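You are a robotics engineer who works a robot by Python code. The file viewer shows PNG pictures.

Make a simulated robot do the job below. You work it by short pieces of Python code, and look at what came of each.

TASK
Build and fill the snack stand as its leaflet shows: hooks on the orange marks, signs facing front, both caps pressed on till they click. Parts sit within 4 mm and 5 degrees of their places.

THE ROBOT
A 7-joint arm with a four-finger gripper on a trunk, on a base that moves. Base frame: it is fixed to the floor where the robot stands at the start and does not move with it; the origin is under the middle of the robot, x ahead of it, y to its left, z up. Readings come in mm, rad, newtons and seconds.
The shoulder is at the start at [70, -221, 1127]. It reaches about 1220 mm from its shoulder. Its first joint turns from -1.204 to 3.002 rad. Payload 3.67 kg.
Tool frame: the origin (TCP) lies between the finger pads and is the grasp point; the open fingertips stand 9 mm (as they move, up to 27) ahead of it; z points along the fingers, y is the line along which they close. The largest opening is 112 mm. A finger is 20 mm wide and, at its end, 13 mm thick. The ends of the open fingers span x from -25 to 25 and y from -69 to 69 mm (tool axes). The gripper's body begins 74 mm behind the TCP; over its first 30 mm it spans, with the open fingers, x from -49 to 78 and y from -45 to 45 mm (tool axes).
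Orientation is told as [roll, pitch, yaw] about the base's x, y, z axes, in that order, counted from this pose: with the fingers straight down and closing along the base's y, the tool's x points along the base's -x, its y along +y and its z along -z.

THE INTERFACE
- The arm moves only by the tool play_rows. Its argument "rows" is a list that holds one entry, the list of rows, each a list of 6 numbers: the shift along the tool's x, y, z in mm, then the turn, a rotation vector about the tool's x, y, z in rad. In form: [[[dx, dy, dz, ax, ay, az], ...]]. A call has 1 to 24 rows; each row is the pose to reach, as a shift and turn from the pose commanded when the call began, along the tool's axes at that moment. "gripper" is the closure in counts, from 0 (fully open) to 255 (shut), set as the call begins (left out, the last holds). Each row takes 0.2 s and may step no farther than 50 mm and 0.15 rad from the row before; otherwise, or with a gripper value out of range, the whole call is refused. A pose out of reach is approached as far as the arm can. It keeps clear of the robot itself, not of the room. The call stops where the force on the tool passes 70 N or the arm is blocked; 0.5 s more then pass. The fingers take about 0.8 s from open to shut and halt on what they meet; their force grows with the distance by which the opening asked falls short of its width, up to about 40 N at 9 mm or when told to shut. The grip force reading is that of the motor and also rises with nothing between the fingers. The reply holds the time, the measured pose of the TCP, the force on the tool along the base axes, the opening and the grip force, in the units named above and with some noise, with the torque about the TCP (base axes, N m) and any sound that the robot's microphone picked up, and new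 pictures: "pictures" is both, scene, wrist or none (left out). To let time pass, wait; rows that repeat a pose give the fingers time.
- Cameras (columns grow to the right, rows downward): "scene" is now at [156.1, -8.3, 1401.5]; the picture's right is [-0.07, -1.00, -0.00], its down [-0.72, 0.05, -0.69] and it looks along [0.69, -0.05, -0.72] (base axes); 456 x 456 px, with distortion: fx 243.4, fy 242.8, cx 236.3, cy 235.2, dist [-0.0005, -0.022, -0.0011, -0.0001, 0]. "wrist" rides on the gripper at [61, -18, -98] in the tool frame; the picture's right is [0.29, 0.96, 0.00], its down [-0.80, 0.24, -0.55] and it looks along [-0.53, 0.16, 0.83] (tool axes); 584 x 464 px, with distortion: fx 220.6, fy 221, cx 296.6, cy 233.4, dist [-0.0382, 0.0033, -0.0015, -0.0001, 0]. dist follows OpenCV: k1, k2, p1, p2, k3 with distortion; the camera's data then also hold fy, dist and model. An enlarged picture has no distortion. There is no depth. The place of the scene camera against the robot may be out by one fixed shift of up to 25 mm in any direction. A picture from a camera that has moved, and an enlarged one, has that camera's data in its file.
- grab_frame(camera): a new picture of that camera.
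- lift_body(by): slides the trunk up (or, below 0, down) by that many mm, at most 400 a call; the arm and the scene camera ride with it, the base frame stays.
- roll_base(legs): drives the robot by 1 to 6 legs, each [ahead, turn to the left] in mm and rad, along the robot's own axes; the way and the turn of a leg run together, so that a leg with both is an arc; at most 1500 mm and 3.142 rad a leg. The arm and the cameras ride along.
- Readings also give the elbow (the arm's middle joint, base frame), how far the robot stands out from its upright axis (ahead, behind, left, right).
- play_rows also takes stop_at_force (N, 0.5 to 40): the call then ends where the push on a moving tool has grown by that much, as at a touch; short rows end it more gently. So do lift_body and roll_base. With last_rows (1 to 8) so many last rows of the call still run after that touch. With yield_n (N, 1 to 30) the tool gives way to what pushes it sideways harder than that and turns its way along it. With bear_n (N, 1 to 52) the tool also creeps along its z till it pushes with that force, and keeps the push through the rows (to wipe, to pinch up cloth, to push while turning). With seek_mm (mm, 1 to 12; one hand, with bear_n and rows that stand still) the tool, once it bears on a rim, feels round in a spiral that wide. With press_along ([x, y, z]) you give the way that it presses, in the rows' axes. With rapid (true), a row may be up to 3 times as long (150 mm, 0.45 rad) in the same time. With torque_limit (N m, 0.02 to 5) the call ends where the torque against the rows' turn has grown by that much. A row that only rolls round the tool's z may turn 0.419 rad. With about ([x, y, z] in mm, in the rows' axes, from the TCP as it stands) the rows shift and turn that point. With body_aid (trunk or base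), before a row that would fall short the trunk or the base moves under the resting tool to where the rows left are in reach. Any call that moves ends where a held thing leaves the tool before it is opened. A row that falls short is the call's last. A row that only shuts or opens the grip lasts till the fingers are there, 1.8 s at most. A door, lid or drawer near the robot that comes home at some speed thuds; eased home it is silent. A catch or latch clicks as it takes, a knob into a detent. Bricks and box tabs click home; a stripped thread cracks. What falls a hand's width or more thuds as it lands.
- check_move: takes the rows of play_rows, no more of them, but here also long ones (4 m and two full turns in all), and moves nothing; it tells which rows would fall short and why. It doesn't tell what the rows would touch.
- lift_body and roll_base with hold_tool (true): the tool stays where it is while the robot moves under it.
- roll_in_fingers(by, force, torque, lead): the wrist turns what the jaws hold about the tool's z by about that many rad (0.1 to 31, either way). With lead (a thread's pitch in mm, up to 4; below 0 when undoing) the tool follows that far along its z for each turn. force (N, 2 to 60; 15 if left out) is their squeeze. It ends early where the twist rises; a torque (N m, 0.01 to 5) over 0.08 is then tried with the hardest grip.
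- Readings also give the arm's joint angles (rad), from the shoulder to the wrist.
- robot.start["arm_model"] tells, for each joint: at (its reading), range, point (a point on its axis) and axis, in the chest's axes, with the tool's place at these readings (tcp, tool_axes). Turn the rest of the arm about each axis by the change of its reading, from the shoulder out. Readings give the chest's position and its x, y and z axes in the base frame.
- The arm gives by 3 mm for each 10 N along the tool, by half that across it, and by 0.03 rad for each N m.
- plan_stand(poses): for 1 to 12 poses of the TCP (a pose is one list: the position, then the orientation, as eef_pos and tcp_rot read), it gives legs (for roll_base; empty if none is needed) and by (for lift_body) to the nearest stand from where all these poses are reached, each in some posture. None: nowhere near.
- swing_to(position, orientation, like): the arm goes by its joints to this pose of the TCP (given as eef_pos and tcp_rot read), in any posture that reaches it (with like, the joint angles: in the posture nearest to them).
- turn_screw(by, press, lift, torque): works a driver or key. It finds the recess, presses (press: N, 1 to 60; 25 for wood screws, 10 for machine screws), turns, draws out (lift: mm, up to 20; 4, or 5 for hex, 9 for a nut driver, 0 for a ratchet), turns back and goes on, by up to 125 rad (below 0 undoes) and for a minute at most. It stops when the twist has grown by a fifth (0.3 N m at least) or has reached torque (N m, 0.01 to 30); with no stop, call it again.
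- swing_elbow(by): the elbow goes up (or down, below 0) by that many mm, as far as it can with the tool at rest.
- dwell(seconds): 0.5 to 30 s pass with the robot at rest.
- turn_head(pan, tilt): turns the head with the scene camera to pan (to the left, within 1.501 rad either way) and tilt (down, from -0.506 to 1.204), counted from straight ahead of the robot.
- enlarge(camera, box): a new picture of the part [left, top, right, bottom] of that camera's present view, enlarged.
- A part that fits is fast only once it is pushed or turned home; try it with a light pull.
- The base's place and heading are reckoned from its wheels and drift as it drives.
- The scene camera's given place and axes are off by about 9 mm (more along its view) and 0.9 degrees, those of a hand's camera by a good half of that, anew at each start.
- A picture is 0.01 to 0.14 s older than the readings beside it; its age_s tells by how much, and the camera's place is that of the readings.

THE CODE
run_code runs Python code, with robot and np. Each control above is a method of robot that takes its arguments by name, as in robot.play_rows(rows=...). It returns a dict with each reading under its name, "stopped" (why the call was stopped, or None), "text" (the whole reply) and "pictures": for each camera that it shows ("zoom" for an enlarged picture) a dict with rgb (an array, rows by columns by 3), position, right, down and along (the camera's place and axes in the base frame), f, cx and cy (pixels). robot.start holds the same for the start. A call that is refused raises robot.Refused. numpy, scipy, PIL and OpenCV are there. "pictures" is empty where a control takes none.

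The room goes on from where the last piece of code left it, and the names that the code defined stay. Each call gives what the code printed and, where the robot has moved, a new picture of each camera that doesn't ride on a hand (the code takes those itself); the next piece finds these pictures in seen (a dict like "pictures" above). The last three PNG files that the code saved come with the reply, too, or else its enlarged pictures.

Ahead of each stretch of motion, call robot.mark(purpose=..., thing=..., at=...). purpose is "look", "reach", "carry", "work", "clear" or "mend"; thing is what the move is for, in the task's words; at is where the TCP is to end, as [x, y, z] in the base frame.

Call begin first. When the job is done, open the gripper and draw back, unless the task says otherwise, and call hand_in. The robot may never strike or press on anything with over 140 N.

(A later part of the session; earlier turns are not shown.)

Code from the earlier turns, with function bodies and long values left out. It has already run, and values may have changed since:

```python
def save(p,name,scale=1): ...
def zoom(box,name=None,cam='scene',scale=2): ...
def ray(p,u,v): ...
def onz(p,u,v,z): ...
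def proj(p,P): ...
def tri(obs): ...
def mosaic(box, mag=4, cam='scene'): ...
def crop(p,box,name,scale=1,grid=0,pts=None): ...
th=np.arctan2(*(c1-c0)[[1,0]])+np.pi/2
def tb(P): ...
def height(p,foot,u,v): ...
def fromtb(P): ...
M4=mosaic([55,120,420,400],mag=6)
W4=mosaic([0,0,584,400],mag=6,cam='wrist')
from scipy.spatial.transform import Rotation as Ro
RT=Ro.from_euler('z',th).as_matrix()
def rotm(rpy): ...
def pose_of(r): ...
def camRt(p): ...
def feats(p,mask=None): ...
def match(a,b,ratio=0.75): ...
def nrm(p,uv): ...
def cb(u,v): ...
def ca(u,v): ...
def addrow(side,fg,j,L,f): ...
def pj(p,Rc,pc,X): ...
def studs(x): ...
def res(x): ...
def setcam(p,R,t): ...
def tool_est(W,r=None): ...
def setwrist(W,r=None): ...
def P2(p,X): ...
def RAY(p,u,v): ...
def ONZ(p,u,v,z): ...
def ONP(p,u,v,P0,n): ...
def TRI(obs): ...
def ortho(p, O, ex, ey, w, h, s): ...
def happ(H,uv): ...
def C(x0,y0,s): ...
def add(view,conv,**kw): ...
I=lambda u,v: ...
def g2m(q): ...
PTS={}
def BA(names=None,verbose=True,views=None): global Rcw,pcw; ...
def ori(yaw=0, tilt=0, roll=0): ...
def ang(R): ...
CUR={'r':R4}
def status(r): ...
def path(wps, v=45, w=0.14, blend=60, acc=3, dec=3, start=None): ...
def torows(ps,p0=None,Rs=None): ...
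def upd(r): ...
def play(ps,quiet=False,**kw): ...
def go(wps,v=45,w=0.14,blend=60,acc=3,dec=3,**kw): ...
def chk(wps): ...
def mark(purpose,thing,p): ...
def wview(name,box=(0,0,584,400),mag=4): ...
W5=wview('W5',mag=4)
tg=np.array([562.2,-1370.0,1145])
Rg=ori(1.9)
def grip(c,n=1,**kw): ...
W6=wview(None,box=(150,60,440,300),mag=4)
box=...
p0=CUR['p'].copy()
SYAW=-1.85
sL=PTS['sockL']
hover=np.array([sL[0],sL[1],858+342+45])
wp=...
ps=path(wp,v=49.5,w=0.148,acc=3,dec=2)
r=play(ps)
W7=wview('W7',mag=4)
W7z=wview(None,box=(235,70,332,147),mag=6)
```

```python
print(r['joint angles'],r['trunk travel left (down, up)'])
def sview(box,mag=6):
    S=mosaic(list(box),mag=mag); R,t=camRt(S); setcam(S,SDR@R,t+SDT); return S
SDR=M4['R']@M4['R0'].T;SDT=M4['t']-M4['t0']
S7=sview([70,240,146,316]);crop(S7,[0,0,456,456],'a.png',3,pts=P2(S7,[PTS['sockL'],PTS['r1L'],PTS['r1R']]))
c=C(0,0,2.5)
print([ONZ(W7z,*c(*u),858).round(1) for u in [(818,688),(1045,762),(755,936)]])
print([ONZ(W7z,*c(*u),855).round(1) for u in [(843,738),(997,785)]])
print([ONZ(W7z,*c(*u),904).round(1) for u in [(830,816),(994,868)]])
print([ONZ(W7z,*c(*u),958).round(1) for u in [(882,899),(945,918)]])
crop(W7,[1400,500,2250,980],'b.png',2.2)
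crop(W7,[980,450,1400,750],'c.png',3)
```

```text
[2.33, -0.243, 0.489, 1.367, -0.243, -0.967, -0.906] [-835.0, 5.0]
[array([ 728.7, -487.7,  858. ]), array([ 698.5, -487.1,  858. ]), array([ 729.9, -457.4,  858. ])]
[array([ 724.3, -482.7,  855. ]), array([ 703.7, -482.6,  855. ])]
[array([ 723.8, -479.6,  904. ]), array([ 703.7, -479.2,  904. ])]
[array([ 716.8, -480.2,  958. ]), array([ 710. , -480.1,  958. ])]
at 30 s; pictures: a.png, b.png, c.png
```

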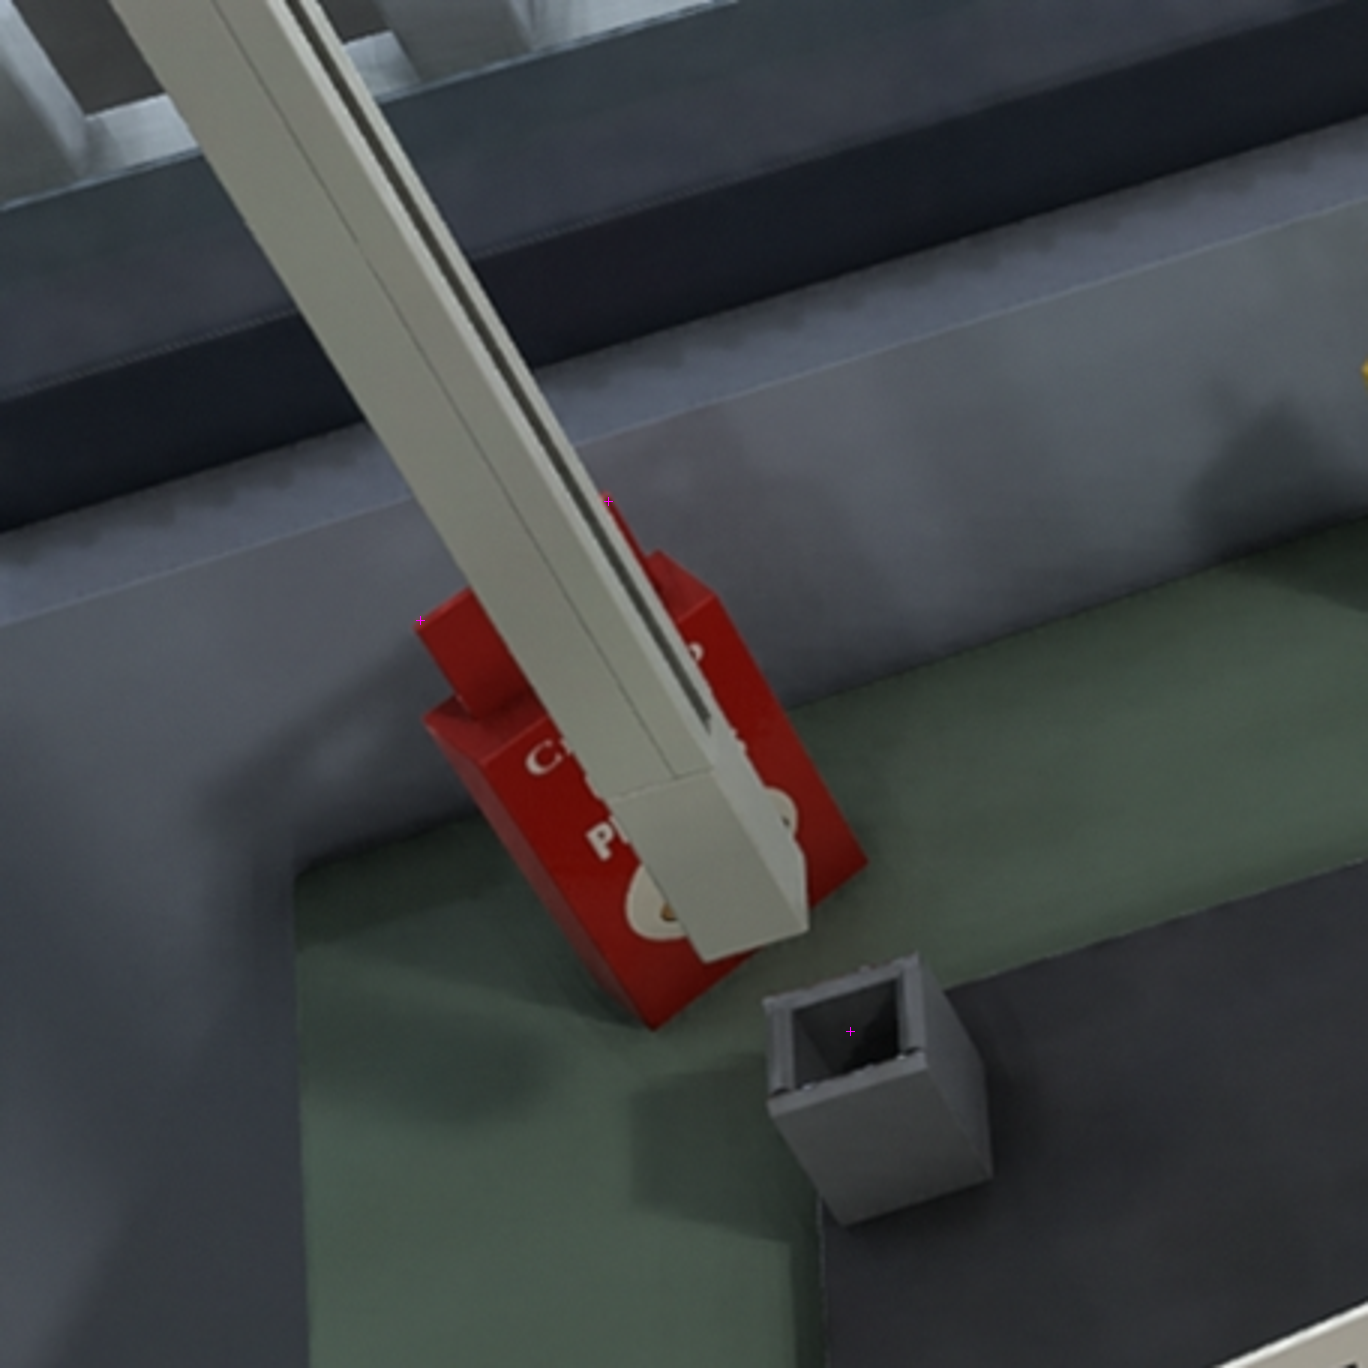

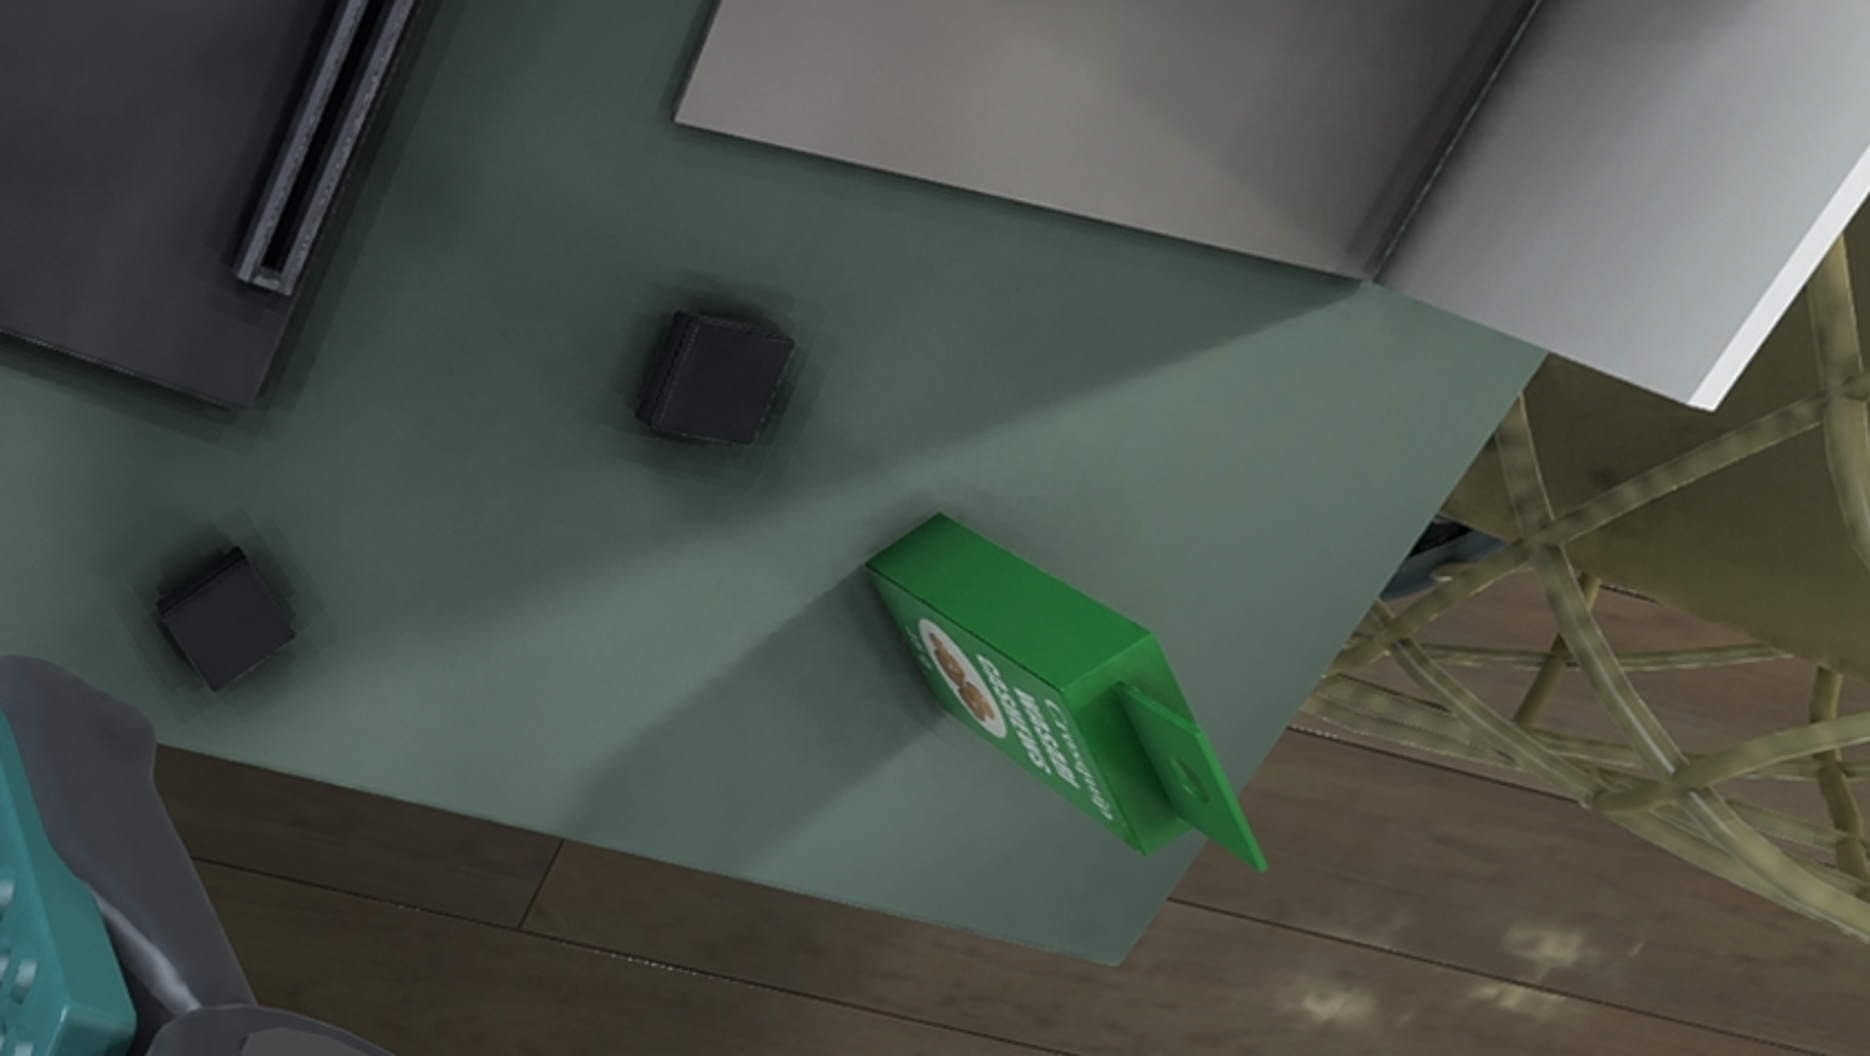

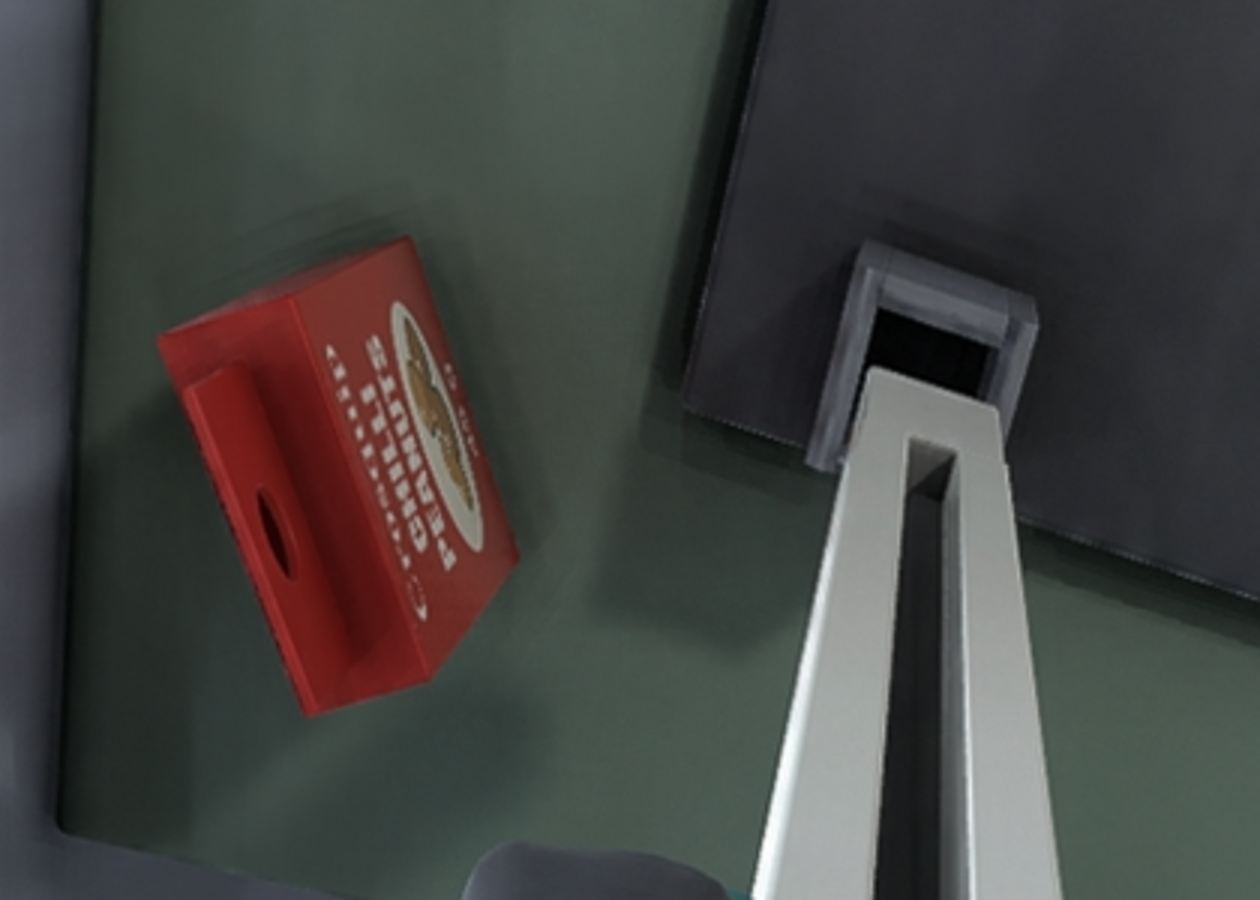

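```python
add('W7',C(1400,500,2.2),baseFL=(248,409),leafTL=(1715,410),leafBL=(1373,281),g2r=(1197,730),g2f=(1265,870),tabFL=(1120,967))
add('W7',C(980,450,3),r1R=(189,389),r1L=(309,715),r1b=(520,560),baseBL=(686,407),sockL=(922,377))
add('M2',I,baseBL=(264,828))
BA()
print({n:PTS[n].round(1) for n in ('sockL','sockR','baseFL','baseBL','baseBR','leafTL','leafTR','r1b','y1b','pf1','pf2')})
# commanded pose, reconstructed
Rc_=ori(np.degrees(0.763-th)); pc_=W4['tp'].copy()
for (pm,Rm),(pt,Rt_) in (((W4['tp'],W4['tR']),(np.array([560.583,-1368.703,1234]),ori(1.6))),((W5['tp'],W5['tR']),(np.array([562.2,-1370.0,1145]),ori(1.9))),((p0,wp[0][1]),(hover,ori(SYAW+90)))):
    pc_=pc_+Rc_@Rm.T@(pt-pm); Rc_=Rc_@Rm.T@Rt_; print(pc_,ang(Rc_))
print(CUR['p'],ang(CUR['R']))
CMD={'p':pc_,'R':Rc_}
```

```text
mount [-0.897  0.227 -0.458  1.176  0.487  0.616]
W4 [-0.4  0.  -0.2 -0.1  0.1 -0.4] rms 0.83 []
M4 [-11.2  -2.4 -15.    1.6  -2.9   7.2] rms 0.96 []
M3 [ -8.7  -1.4 -15.5   1.9  -1.4   5.4] rms 1.51 [('y3bf', np.float64(2.7)), ('r2L', np.float64(2.8)), ('r1L', np.float64(4.6)), ('y2b', np.float64(2.8))]
M2 [-43.3  13.3 -12.8   0.2   0.4  25.8] rms 2.02 [('r1L', np.float64(5.5)), ('r1b', np.float64(5.1)), ('sockR', np.float64(4.7)), ('sockL', np.float64(3.5))]
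W5 [ 0.4  0.  -0.  -0.7  0.6  0.4] rms 0.90 []
W7 [ 0.  -0.   0.2 -0.   0.1 -0.5] rms 2.15 [('leafBL', np.float64(3.5)), ('r1L', np.float64(3.5)), ('sockL', np.float64(3.3))]
{'sockL': array([ 714.9, -474. ,  857.6]), 'sockR': array([ 704.1, -802.5,  855.7]), 'baseFL': array([ 576.3, -448. ,  811.2]), 'baseBL': array([ 754.6, -453.6,  810.2]), 'baseBR': array([ 741.2, -825.4,  814.8]), 'leafTL': array([ 456.8, -540.8, 1065. ]), 'leafTR': array([ 487.3, -960.9, 1063.3]), 'r1b': array([ 781.4, -418.6,  799.9]), 'y1b': array([ 784.2, -649. ,  798.8]), 'pf1': array([  461. , -1363.5,  1163.5]), 'pf2': array([  461.5, -1383.2,  1163.6])}
[  560.642 -1368.737  1234.119] [ 1.64  -0.049 -0.052]
[  563.275 -1369.625  1144.433] [ 2.19  -0.3   -0.015]
[ 711.521 -472.38  1244.947] [88.433  0.043 -0.144]
[ 713.274 -472.137 1244.39 ] [88.515  0.064 -0.162]
at 30 s; pictures: none, as the robot has not moved
```

```python
def rw(x=0,y=0,z=0): return Ro.from_rotvec(np.radians([x,y,z])).as_matrix()
def play(ps,quiet=False,mode=None,**kw):
    if mode is None: mode='abs' if np.linalg.norm(ps[-1][0]-CUR['p'])>110 else 'inc'
    dp=CMD['p']-CUR['p'];dR=Ro.from_matrix(CMD['R']@CUR['R'].T).as_rotvec();n=len(ps)
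    k=np.ones(n) if mode=='inc' else np.clip(1-(np.arange(n)+1)/max(1,n*0.7),0,1)
    cs=[(p+dp*a,Ro.from_rotvec(dR*a).as_matrix()@R) for (p,R),a in zip(ps,k)]
    for i in range(0,n,24):
        seg=cs[i:i+24]
        r=robot.play_rows(rows=[torows(seg,CMD['p'],CMD['R'])],**kw); kw.pop('gripper',None)
        upd(r)
        if r['stopped'] or 'bear_n' in kw or 'yield_n' in kw or 'cut short' in r: CMD['p'],CMD['R']=CUR['p'].copy(),CUR['R'].copy()
        else: CMD['p'],CMD['R']=seg[-1][0].copy(),seg[-1][1].copy()
        if not quiet: status(r)
        if r['stopped']: break
    return r
tg=np.array([714.2,-472.2,858+342+5]);Rg=rw(-0.45,0.12,-0.3)@CUR['R']
mark('carry','post',tg-[0,0,50])
r=go((tg,Rg),v=20)
Wz=wview(None,box=(250,85,347,162),mag=6);crop(Wz,[150,100,450,400],'b.png',4)
S=sview([75,250,151,326]);crop(S,[150,150,350,380],'a.png',5)
```

```text
t=31.6 p [ 712.3 -473.  1203.9] ypr [88.09 -0.46  0.11] F [-0.1 -0.1 -1. ] T [-0.02  0.01 -0.03] w 20.1 gf 39.5 stop: None {"joints allow a turn about the tool's z of": [0.349, -2.618]}
at 32 s; pictures: scene, b.png, a.png
```

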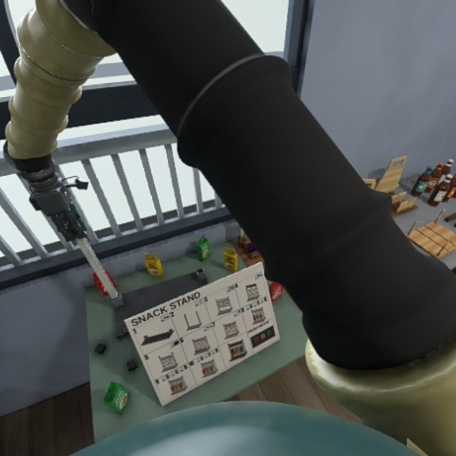

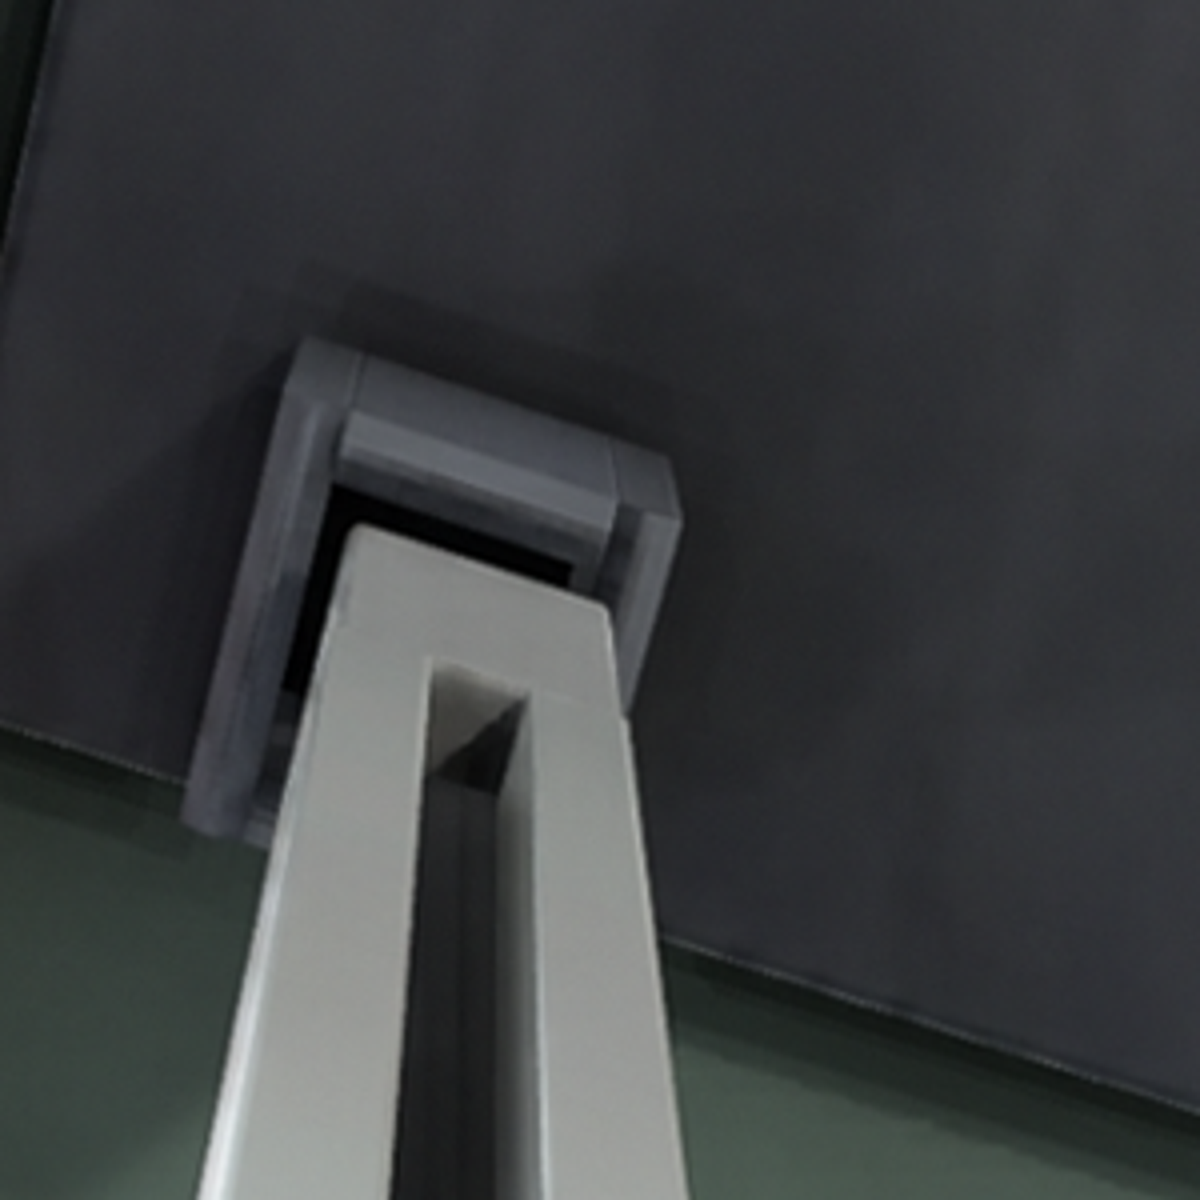

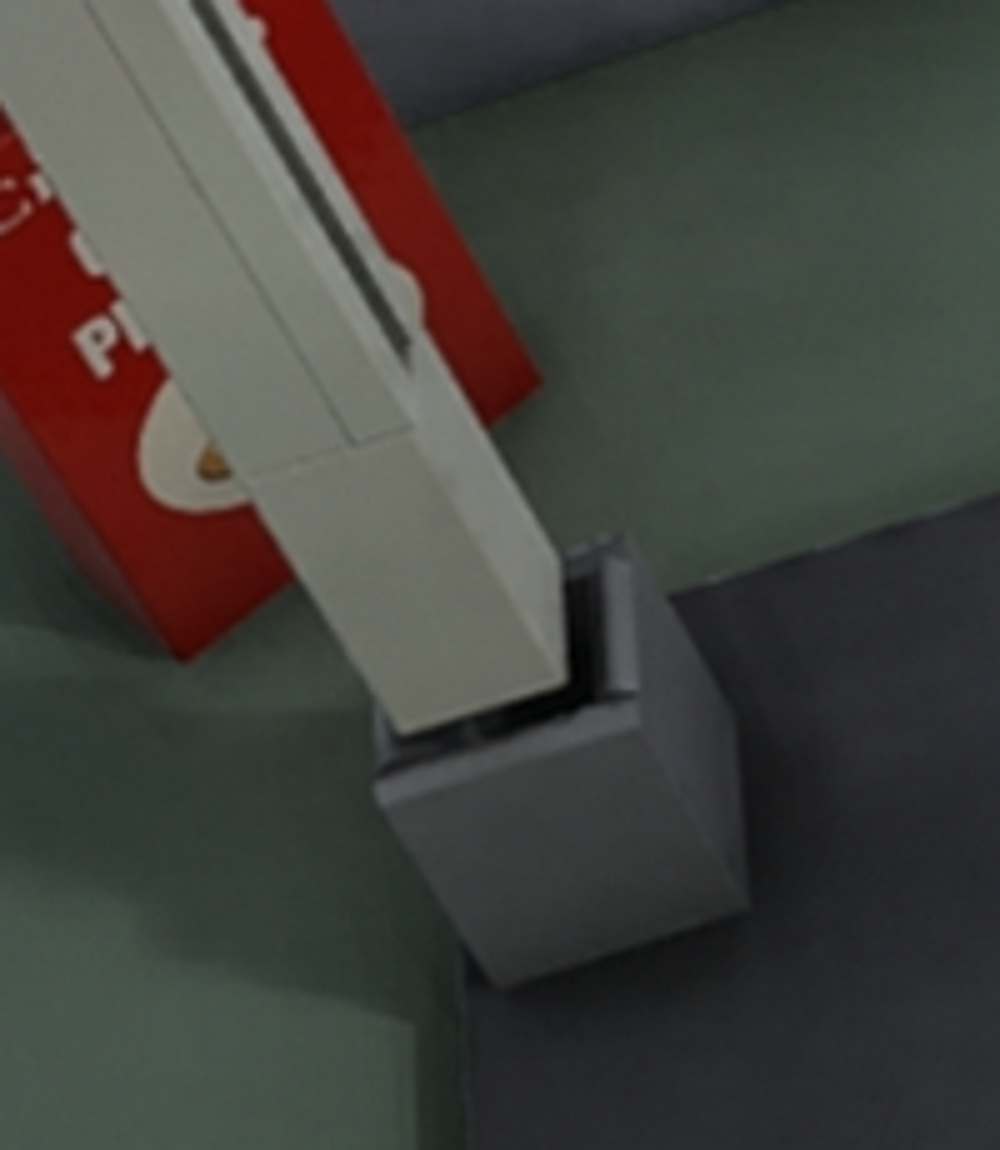

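```python
c=C(150,100,4);d=C(150,150,5)
print(CUR['p'],ang(CUR['R']),CMD['p'],ang(CMD['R']))
print('sock outer',TRI([(Wz,*c(684,518)),(S,*d(638,712))]),TRI([(Wz,*c(285,388)),(S,*d(627,537))]))
print('foot',TRI([(Wz,*c(608,606)),(S,*d(568,682))]),TRI([(Wz,*c(352,522)),(S,*d(562,560))]))
print([ONZ(Wz,*c(*u),857).round(1) for u in [(285,388),(684,518),(180,822)]])
print([ONZ(Wz,*c(*u),853).round(1) for u in [(331,482),(574,564)]])
print([ONZ(Wz,*c(*u),862).round(1) for u in [(352,522),(608,606)]])
```

```text
[ 712.999 -471.515 1204.242] [88.161 -0.465  0.05 ] [ 712.447 -472.443 1205.556] [88.133 -0.41  -0.037]
sock outer (array([ 698.914, -488.475,  863.334]), [0.79, 0.79]) (array([ 729.199, -488.876,  860.176]), [0.88, 0.88])
foot (array([ 703.048, -482.056,  868.247]), [0.72, 0.72]) (array([ 722.476, -482.699,  867.851]), [0.63, 0.63])
[array([ 729.4, -489.4,  857. ]), array([ 698.7, -488.6,  857. ]), array([ 730.5, -458.7,  857. ])]
[array([ 724.7, -483.9,  853. ]), array([ 705.7, -483.1,  853. ])]
[array([ 722.6, -482.7,  862. ]), array([ 702.9, -482. ,  862. ])]
at 32 s; pictures: none, as the robot has not moved
```

```python
p=CUR['p']+[1.4,-1.1,0];Rg=CUR['R']
mark('carry','post',[p[0],p[1],1153])
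r=go([(p-[0,0,3],Rg,2),(p-[0,0,62],Rg)],v=6,acc=2,dec=0,stop_at_force=8)
print(r['text'])
Wz=wview(None,box=(250,85,347,162),mag=6);crop(Wz,[100,50,500,450],'b.png',3)
S=sview([75,250,151,326]);crop(S,[150,150,350,380],'a.png',4)
```

```text
t=34.8 p [ 712.7 -472.5 1152.7] ypr [88.21 -0.63 -0.11] F [-0.3 -0.4 -0.3] T [ 0.01 -0.04  0.  ] w 20.1 gf 39.8 stop: stopped in row 11: the force on the tool changed by as much as was asked; the commanded pose now lies on the row's line, as far along as the tool got {"joints allow a turn about the tool's z of": [0.698, -2.618], 'stopped in row 11': "the force on the tool changed by as much as was asked; the commanded pose now lies on the row's line, as far along as the tool got"}
clock: 34.8
eef_pos: [840.4, 158.2, 1152.7]
tcp_rot: [-0.002, 0.011, 2.311]
wrist_force: [0.1, -0.5, -0.3]
wrist_torque: [0.03, -0.02, 0.0]
gripper_width: 20.1
grasp_force: 39.8
joint angles: [2.203, -0.239, 0.503, 1.367, -0.365, -0.881, -0.82]
elbow: [792.1, -228.4, 1655.1]
joints allow a turn about the tool's z of: [0.698, -2.618]
trunk travel left (down, up): [-835.0, 5.0]
robot x, y, heading: [378.2, -506.8, 0.763]
stands out: [864.0, 280.0, 300.0, 303.0]
chest position: [378.3, -508.8, 1386.5]
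chest axes: [[0.7235, 0.6903, 0.0001], [-0.6903, 0.7235, 0.0002], [0.0, -0.0002, 1.0]]
head pan, tilt: [-0.422, 0.749]
stopped in row 11: the force on the tool changed by as much as was asked; the commanded pose now lies on the row's line, as far along as the tool got
at 35 s; pictures: scene, b.png, a.png
```

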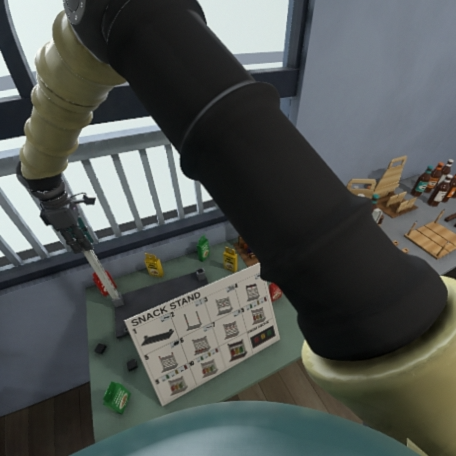

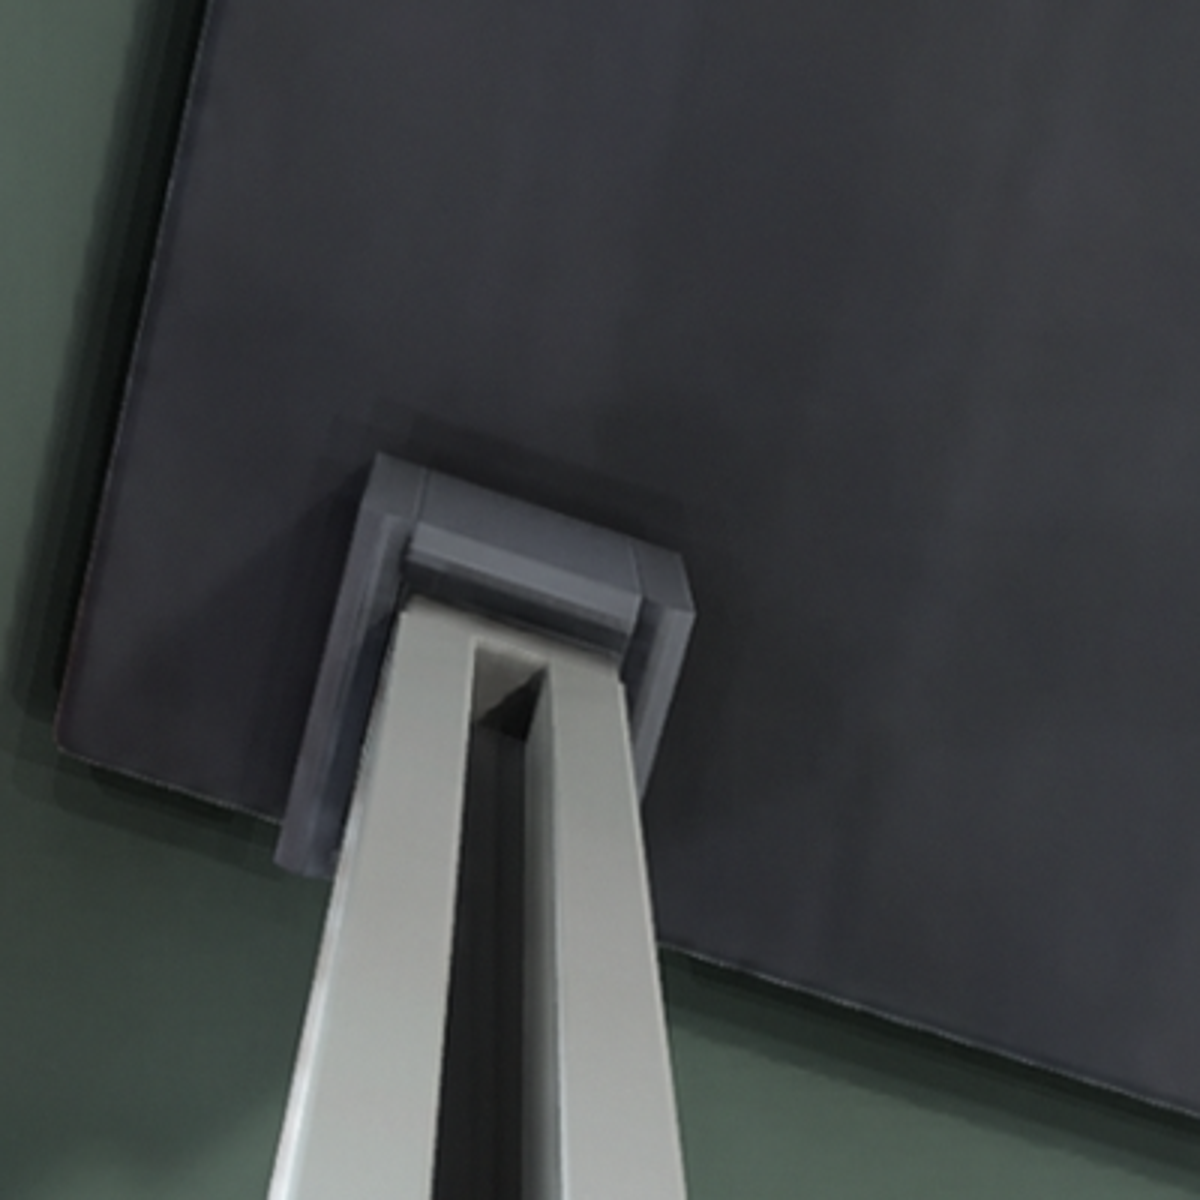

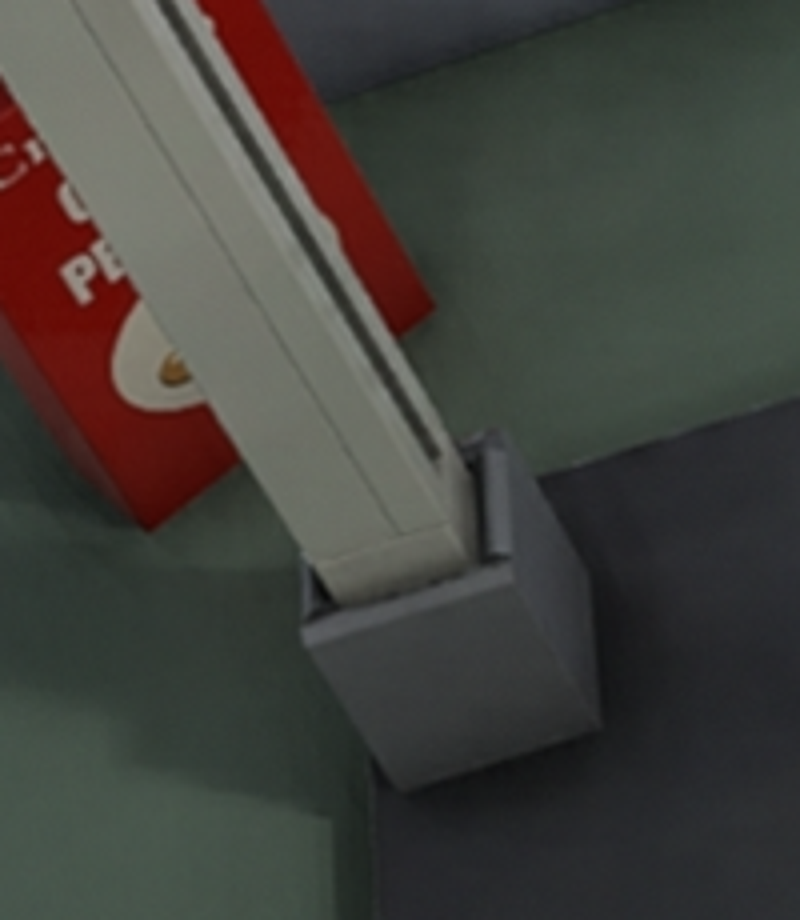

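```python
mark('clear','post',CUR['p']+[0,0,70])
r=grip(140)
tg=np.array([451.3,-1373.1,1215]);Rg=ori(1.6)
p=CUR['p'].copy()
wp=[(p+[0,0,85],CUR['R'],25),(p+[-20,-80,110],ori(80),60),(tg+[0,40,45],Rg,50),(tg,Rg)]
chk(wp)
mark('reach','post',tg)
ps=path(wp,v=49,w=0.145,acc=2,dec=2);print(len(ps))
```

```text
t=35.5 p [ 713.  -472.6 1152.3] ypr [88.21 -0.63 -0.  ] F [-0.5  1.1 -0.1] T [-0.01 -0.   -0.02] w 51.0 gf 0.0 stop: None {'mean force': [-0.14, -0.06, -0.01], "joints allow a turn about the tool's z of": [0.698, -2.618]}
every row is in reach
23
at 36 s; pictures: scene
```

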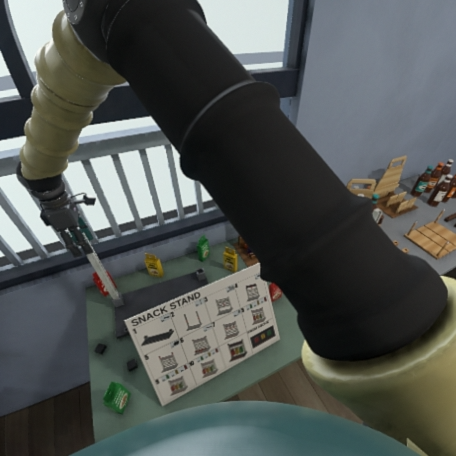

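```python
WL0=wview(None,box=(230,80,400,320),mag=4)
r=play(ps)
W8=wview('W8',mag=4)
def boxpts(c,yaw,dx,dy,z):
    R=rw(z=yaw);return [np.array([c[0],c[1],z])+R@[a*dx/2,b*dy/2,0] for a,b in((1,1),(1,-1),(-1,-1),(-1,1))]
crop(W8,[1050,450,1550,1100],'a.png',2,pts=P2(W8,boxpts(tg,1.6,20,20,1163.4)+boxpts(tg,1.6,20,20,850)))
S8=sview([60,170,290,330]);crop(S8,[0,0,S8['rgb'].shape[1],S8['rgb'].shape[0]],'b.png',1.2,pts=P2(S8,boxpts([714.5,-473.6],SYAW,20,20,1171)))
print(CUR['p'],ang(CUR['R']),CMD['p'],ang(CMD['R']))
```

```text
t=41.6 p [  450.  -1376.3  1211.5] ypr [ 1.86 -0.17  0.34] F [ 0.1  0.9 -0.2] T [-0.01 -0.02  0.01] w 51.0 gf 0.1 stop: None {"joints allow a turn about the tool's z of": [4.712, -2.618]}
[  450.511 -1376.653  1211.936] [ 1.832 -0.13   0.289] [  451.3 -1373.1  1215. ] [ 1.6 -0.   0. ]
at 42 s; pictures: scene, a.png, b.png
```

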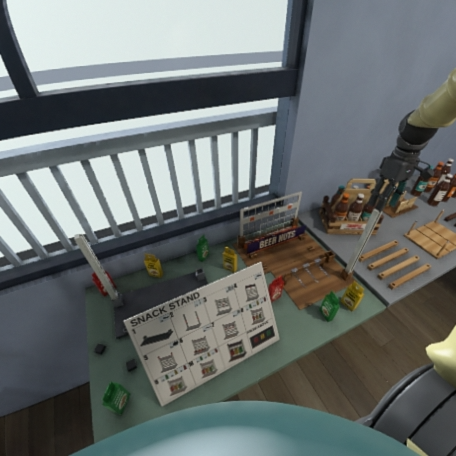

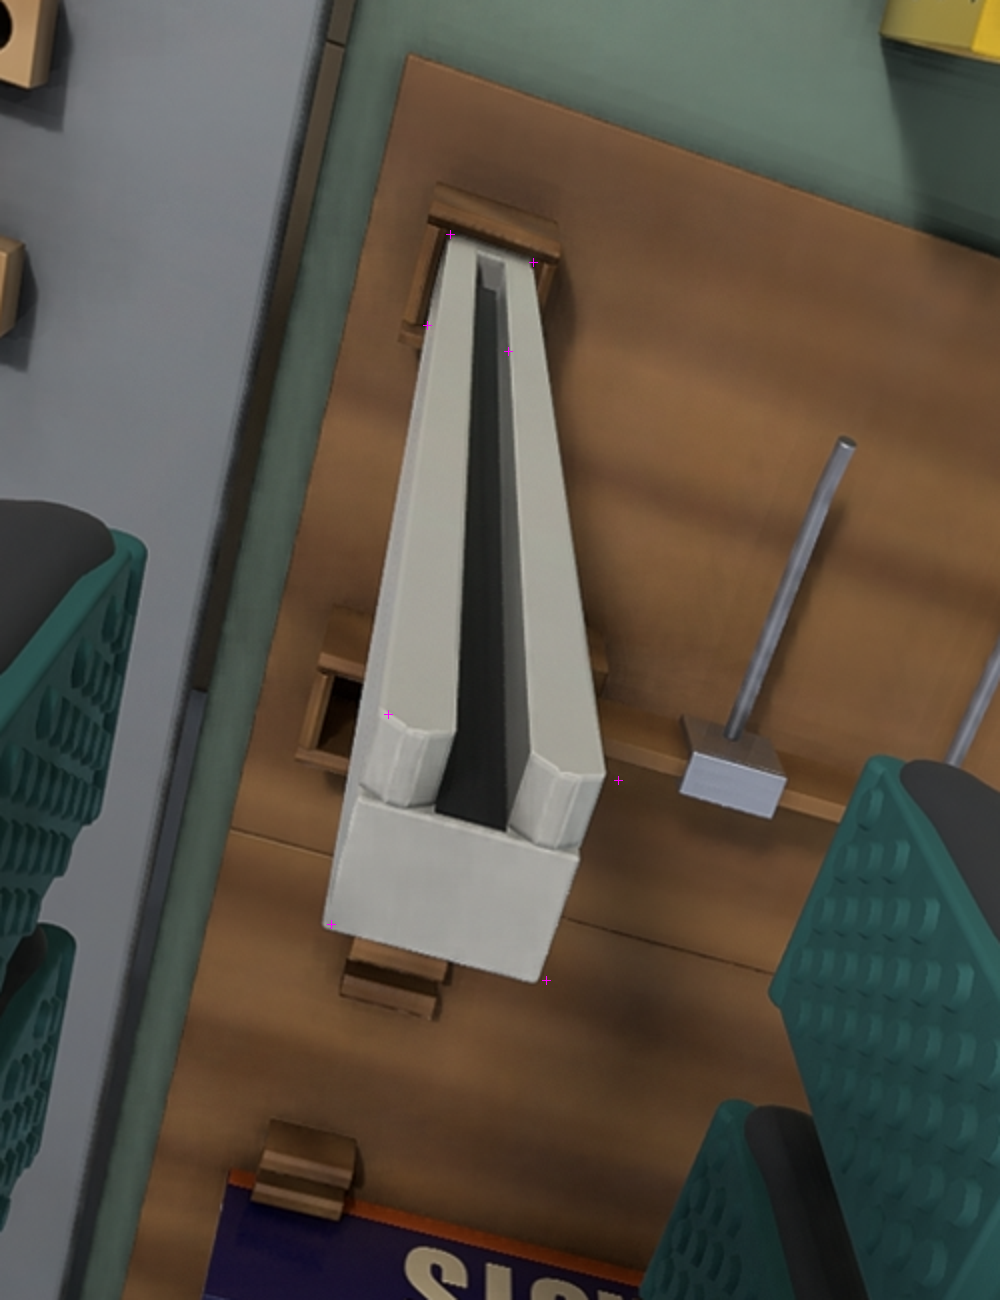

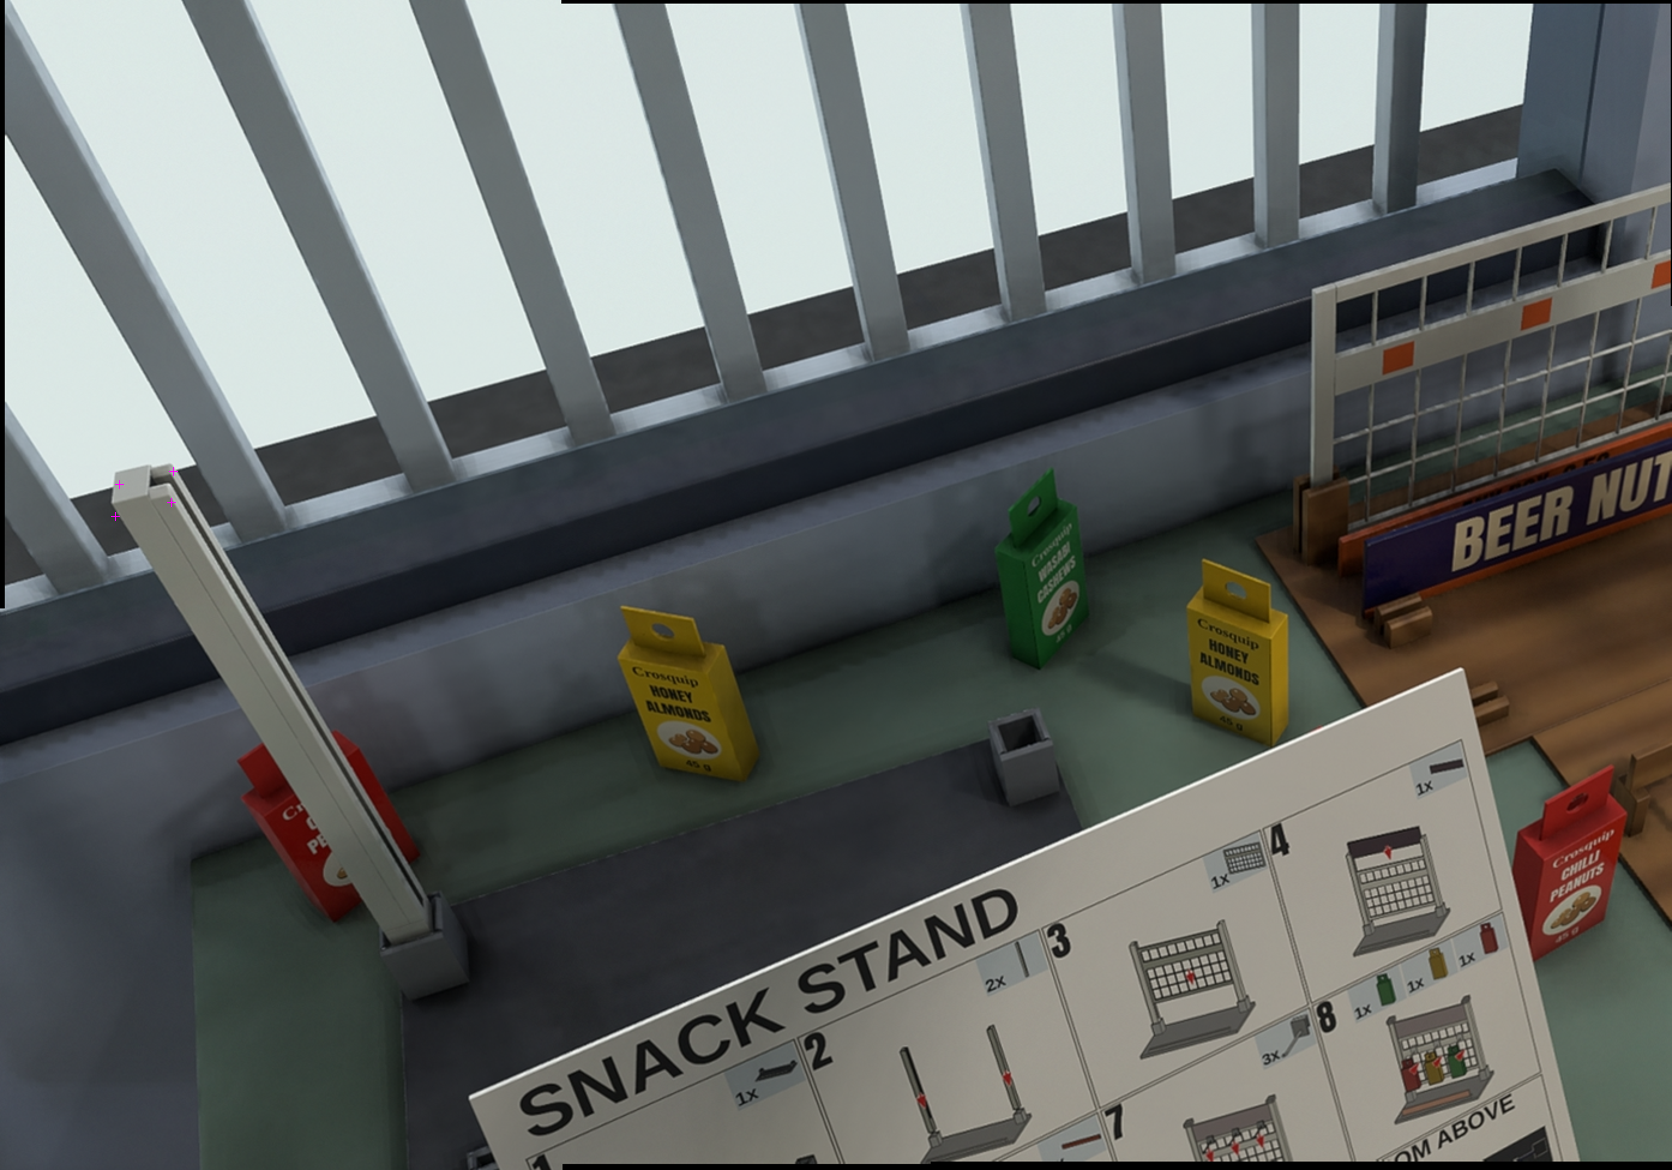

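```python
CMD['p']=CUR['p'].copy();CMD['R']=ori(1.6,-0.03,0.22)
def play(ps,quiet=False,mode=None,**kw):
    if mode is None: mode='abs' if np.linalg.norm(ps[-1][0]-CUR['p'])>110 else 'inc'
    dp=CMD['p']-CUR['p'];dR=Ro.from_matrix(CMD['R']@CUR['R'].T).as_rotvec();n=len(ps)
    k=np.ones(n) if mode=='inc' else np.clip(1-(np.arange(n)+1)/max(1,n*0.7),0,1)
    cs=[(p+dp*a,Ro.from_rotvec(dR*a).as_matrix()@R) for (p,R),a in zip(ps,k)]
    for i in range(0,n,24):
        seg=cs[i:i+24];st=(CMD['p'].copy(),CMD['R'].copy())
        r=robot.play_rows(rows=[torows(seg,CMD['p'],CMD['R'])],**kw); kw.pop('gripper',None)
        upd(r)
        if r['stopped'] or 'bear_n' in kw or 'yield_n' in kw or 'cut short' in r:
            best=None;L=[st]+seg
            for a,b in zip(L,L[1:]):
                d=b[0]-a[0];t=np.clip((CUR['p']-a[0])@d/max(d@d,1e-9),0,1);q=a[0]+t*d;e=np.linalg.norm(q-CUR['p'])
                if best is None or e<best[0]: best=(e,q,(Ro.from_matrix(a[1])*Ro.from_rotvec(t*Ro.from_matrix(a[1].T@b[1]).as_rotvec())).as_matrix())
            CMD['p'],CMD['R']=(best[1] if best[0]<4 else CUR['p'].copy()),best[2]
        else: CMD['p'],CMD['R']=seg[-1][0].copy(),seg[-1][1].copy()
        if not quiet: status(r)
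        if r['stopped']: break
    return r
def status(r):
    p,R=CUR['p'],CUR['R']
    extra={k:v for k,v in r.items() if k not in ('stopped','text','clock','eef_pos','tcp_rot','wrist_force','wrist_torque','gripper_width','grasp_force','joint angles','elbow','trunk travel left (down, up)','robot x, y, heading','stands out','chest position','chest axes','head pan, tilt','pictures') and not k.startswith('stopped') and not k.startswith('joints allow')}
    print('t=%.1f'%r['clock'],'p',p.round(1),'ypr',ang(R).round(2),'F',(RT.T@np.array(r['wrist_force'])).round(1),'T',(RT.T@np.array(r['wrist_torque'])).round(2),'w',r['gripper_width'],'gf',r['grasp_force'],'stop:',r['stopped'] and r['stopped'][:90],extra)
crop(WL0,[0,0,WL0['rgb'].shape[1],WL0['rgb'].shape[0]],'a.png',1.3,pts=P2(WL0,boxpts([714.5,-473.6],SYAW,20,20,1171)+boxpts([714.5,-473.6],SYAW,30.5,30.5,857)))
crop(S8,[40,340,440,860],'b.png',2.4,pts=P2(S8,boxpts([714.5,-473.6],SYAW,20,20,1171)+boxpts([714.5,-473.6],SYAW,30.5,30.5,857)))
c=C(1050,450,2);q=np.array([ONZ(W8,*c(*u),1163.4) for u in [(539,981),(326,926),(578,852),(358,799)]]);print(q)
```

```text
[[  461.293 -1363.424  1163.4  ]
 [  461.943 -1383.164  1163.4  ]
 [  448.289 -1364.336  1163.4  ]
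 [  449.526 -1383.728  1163.4  ]]
at 42 s; pictures: a.png, b.png
```

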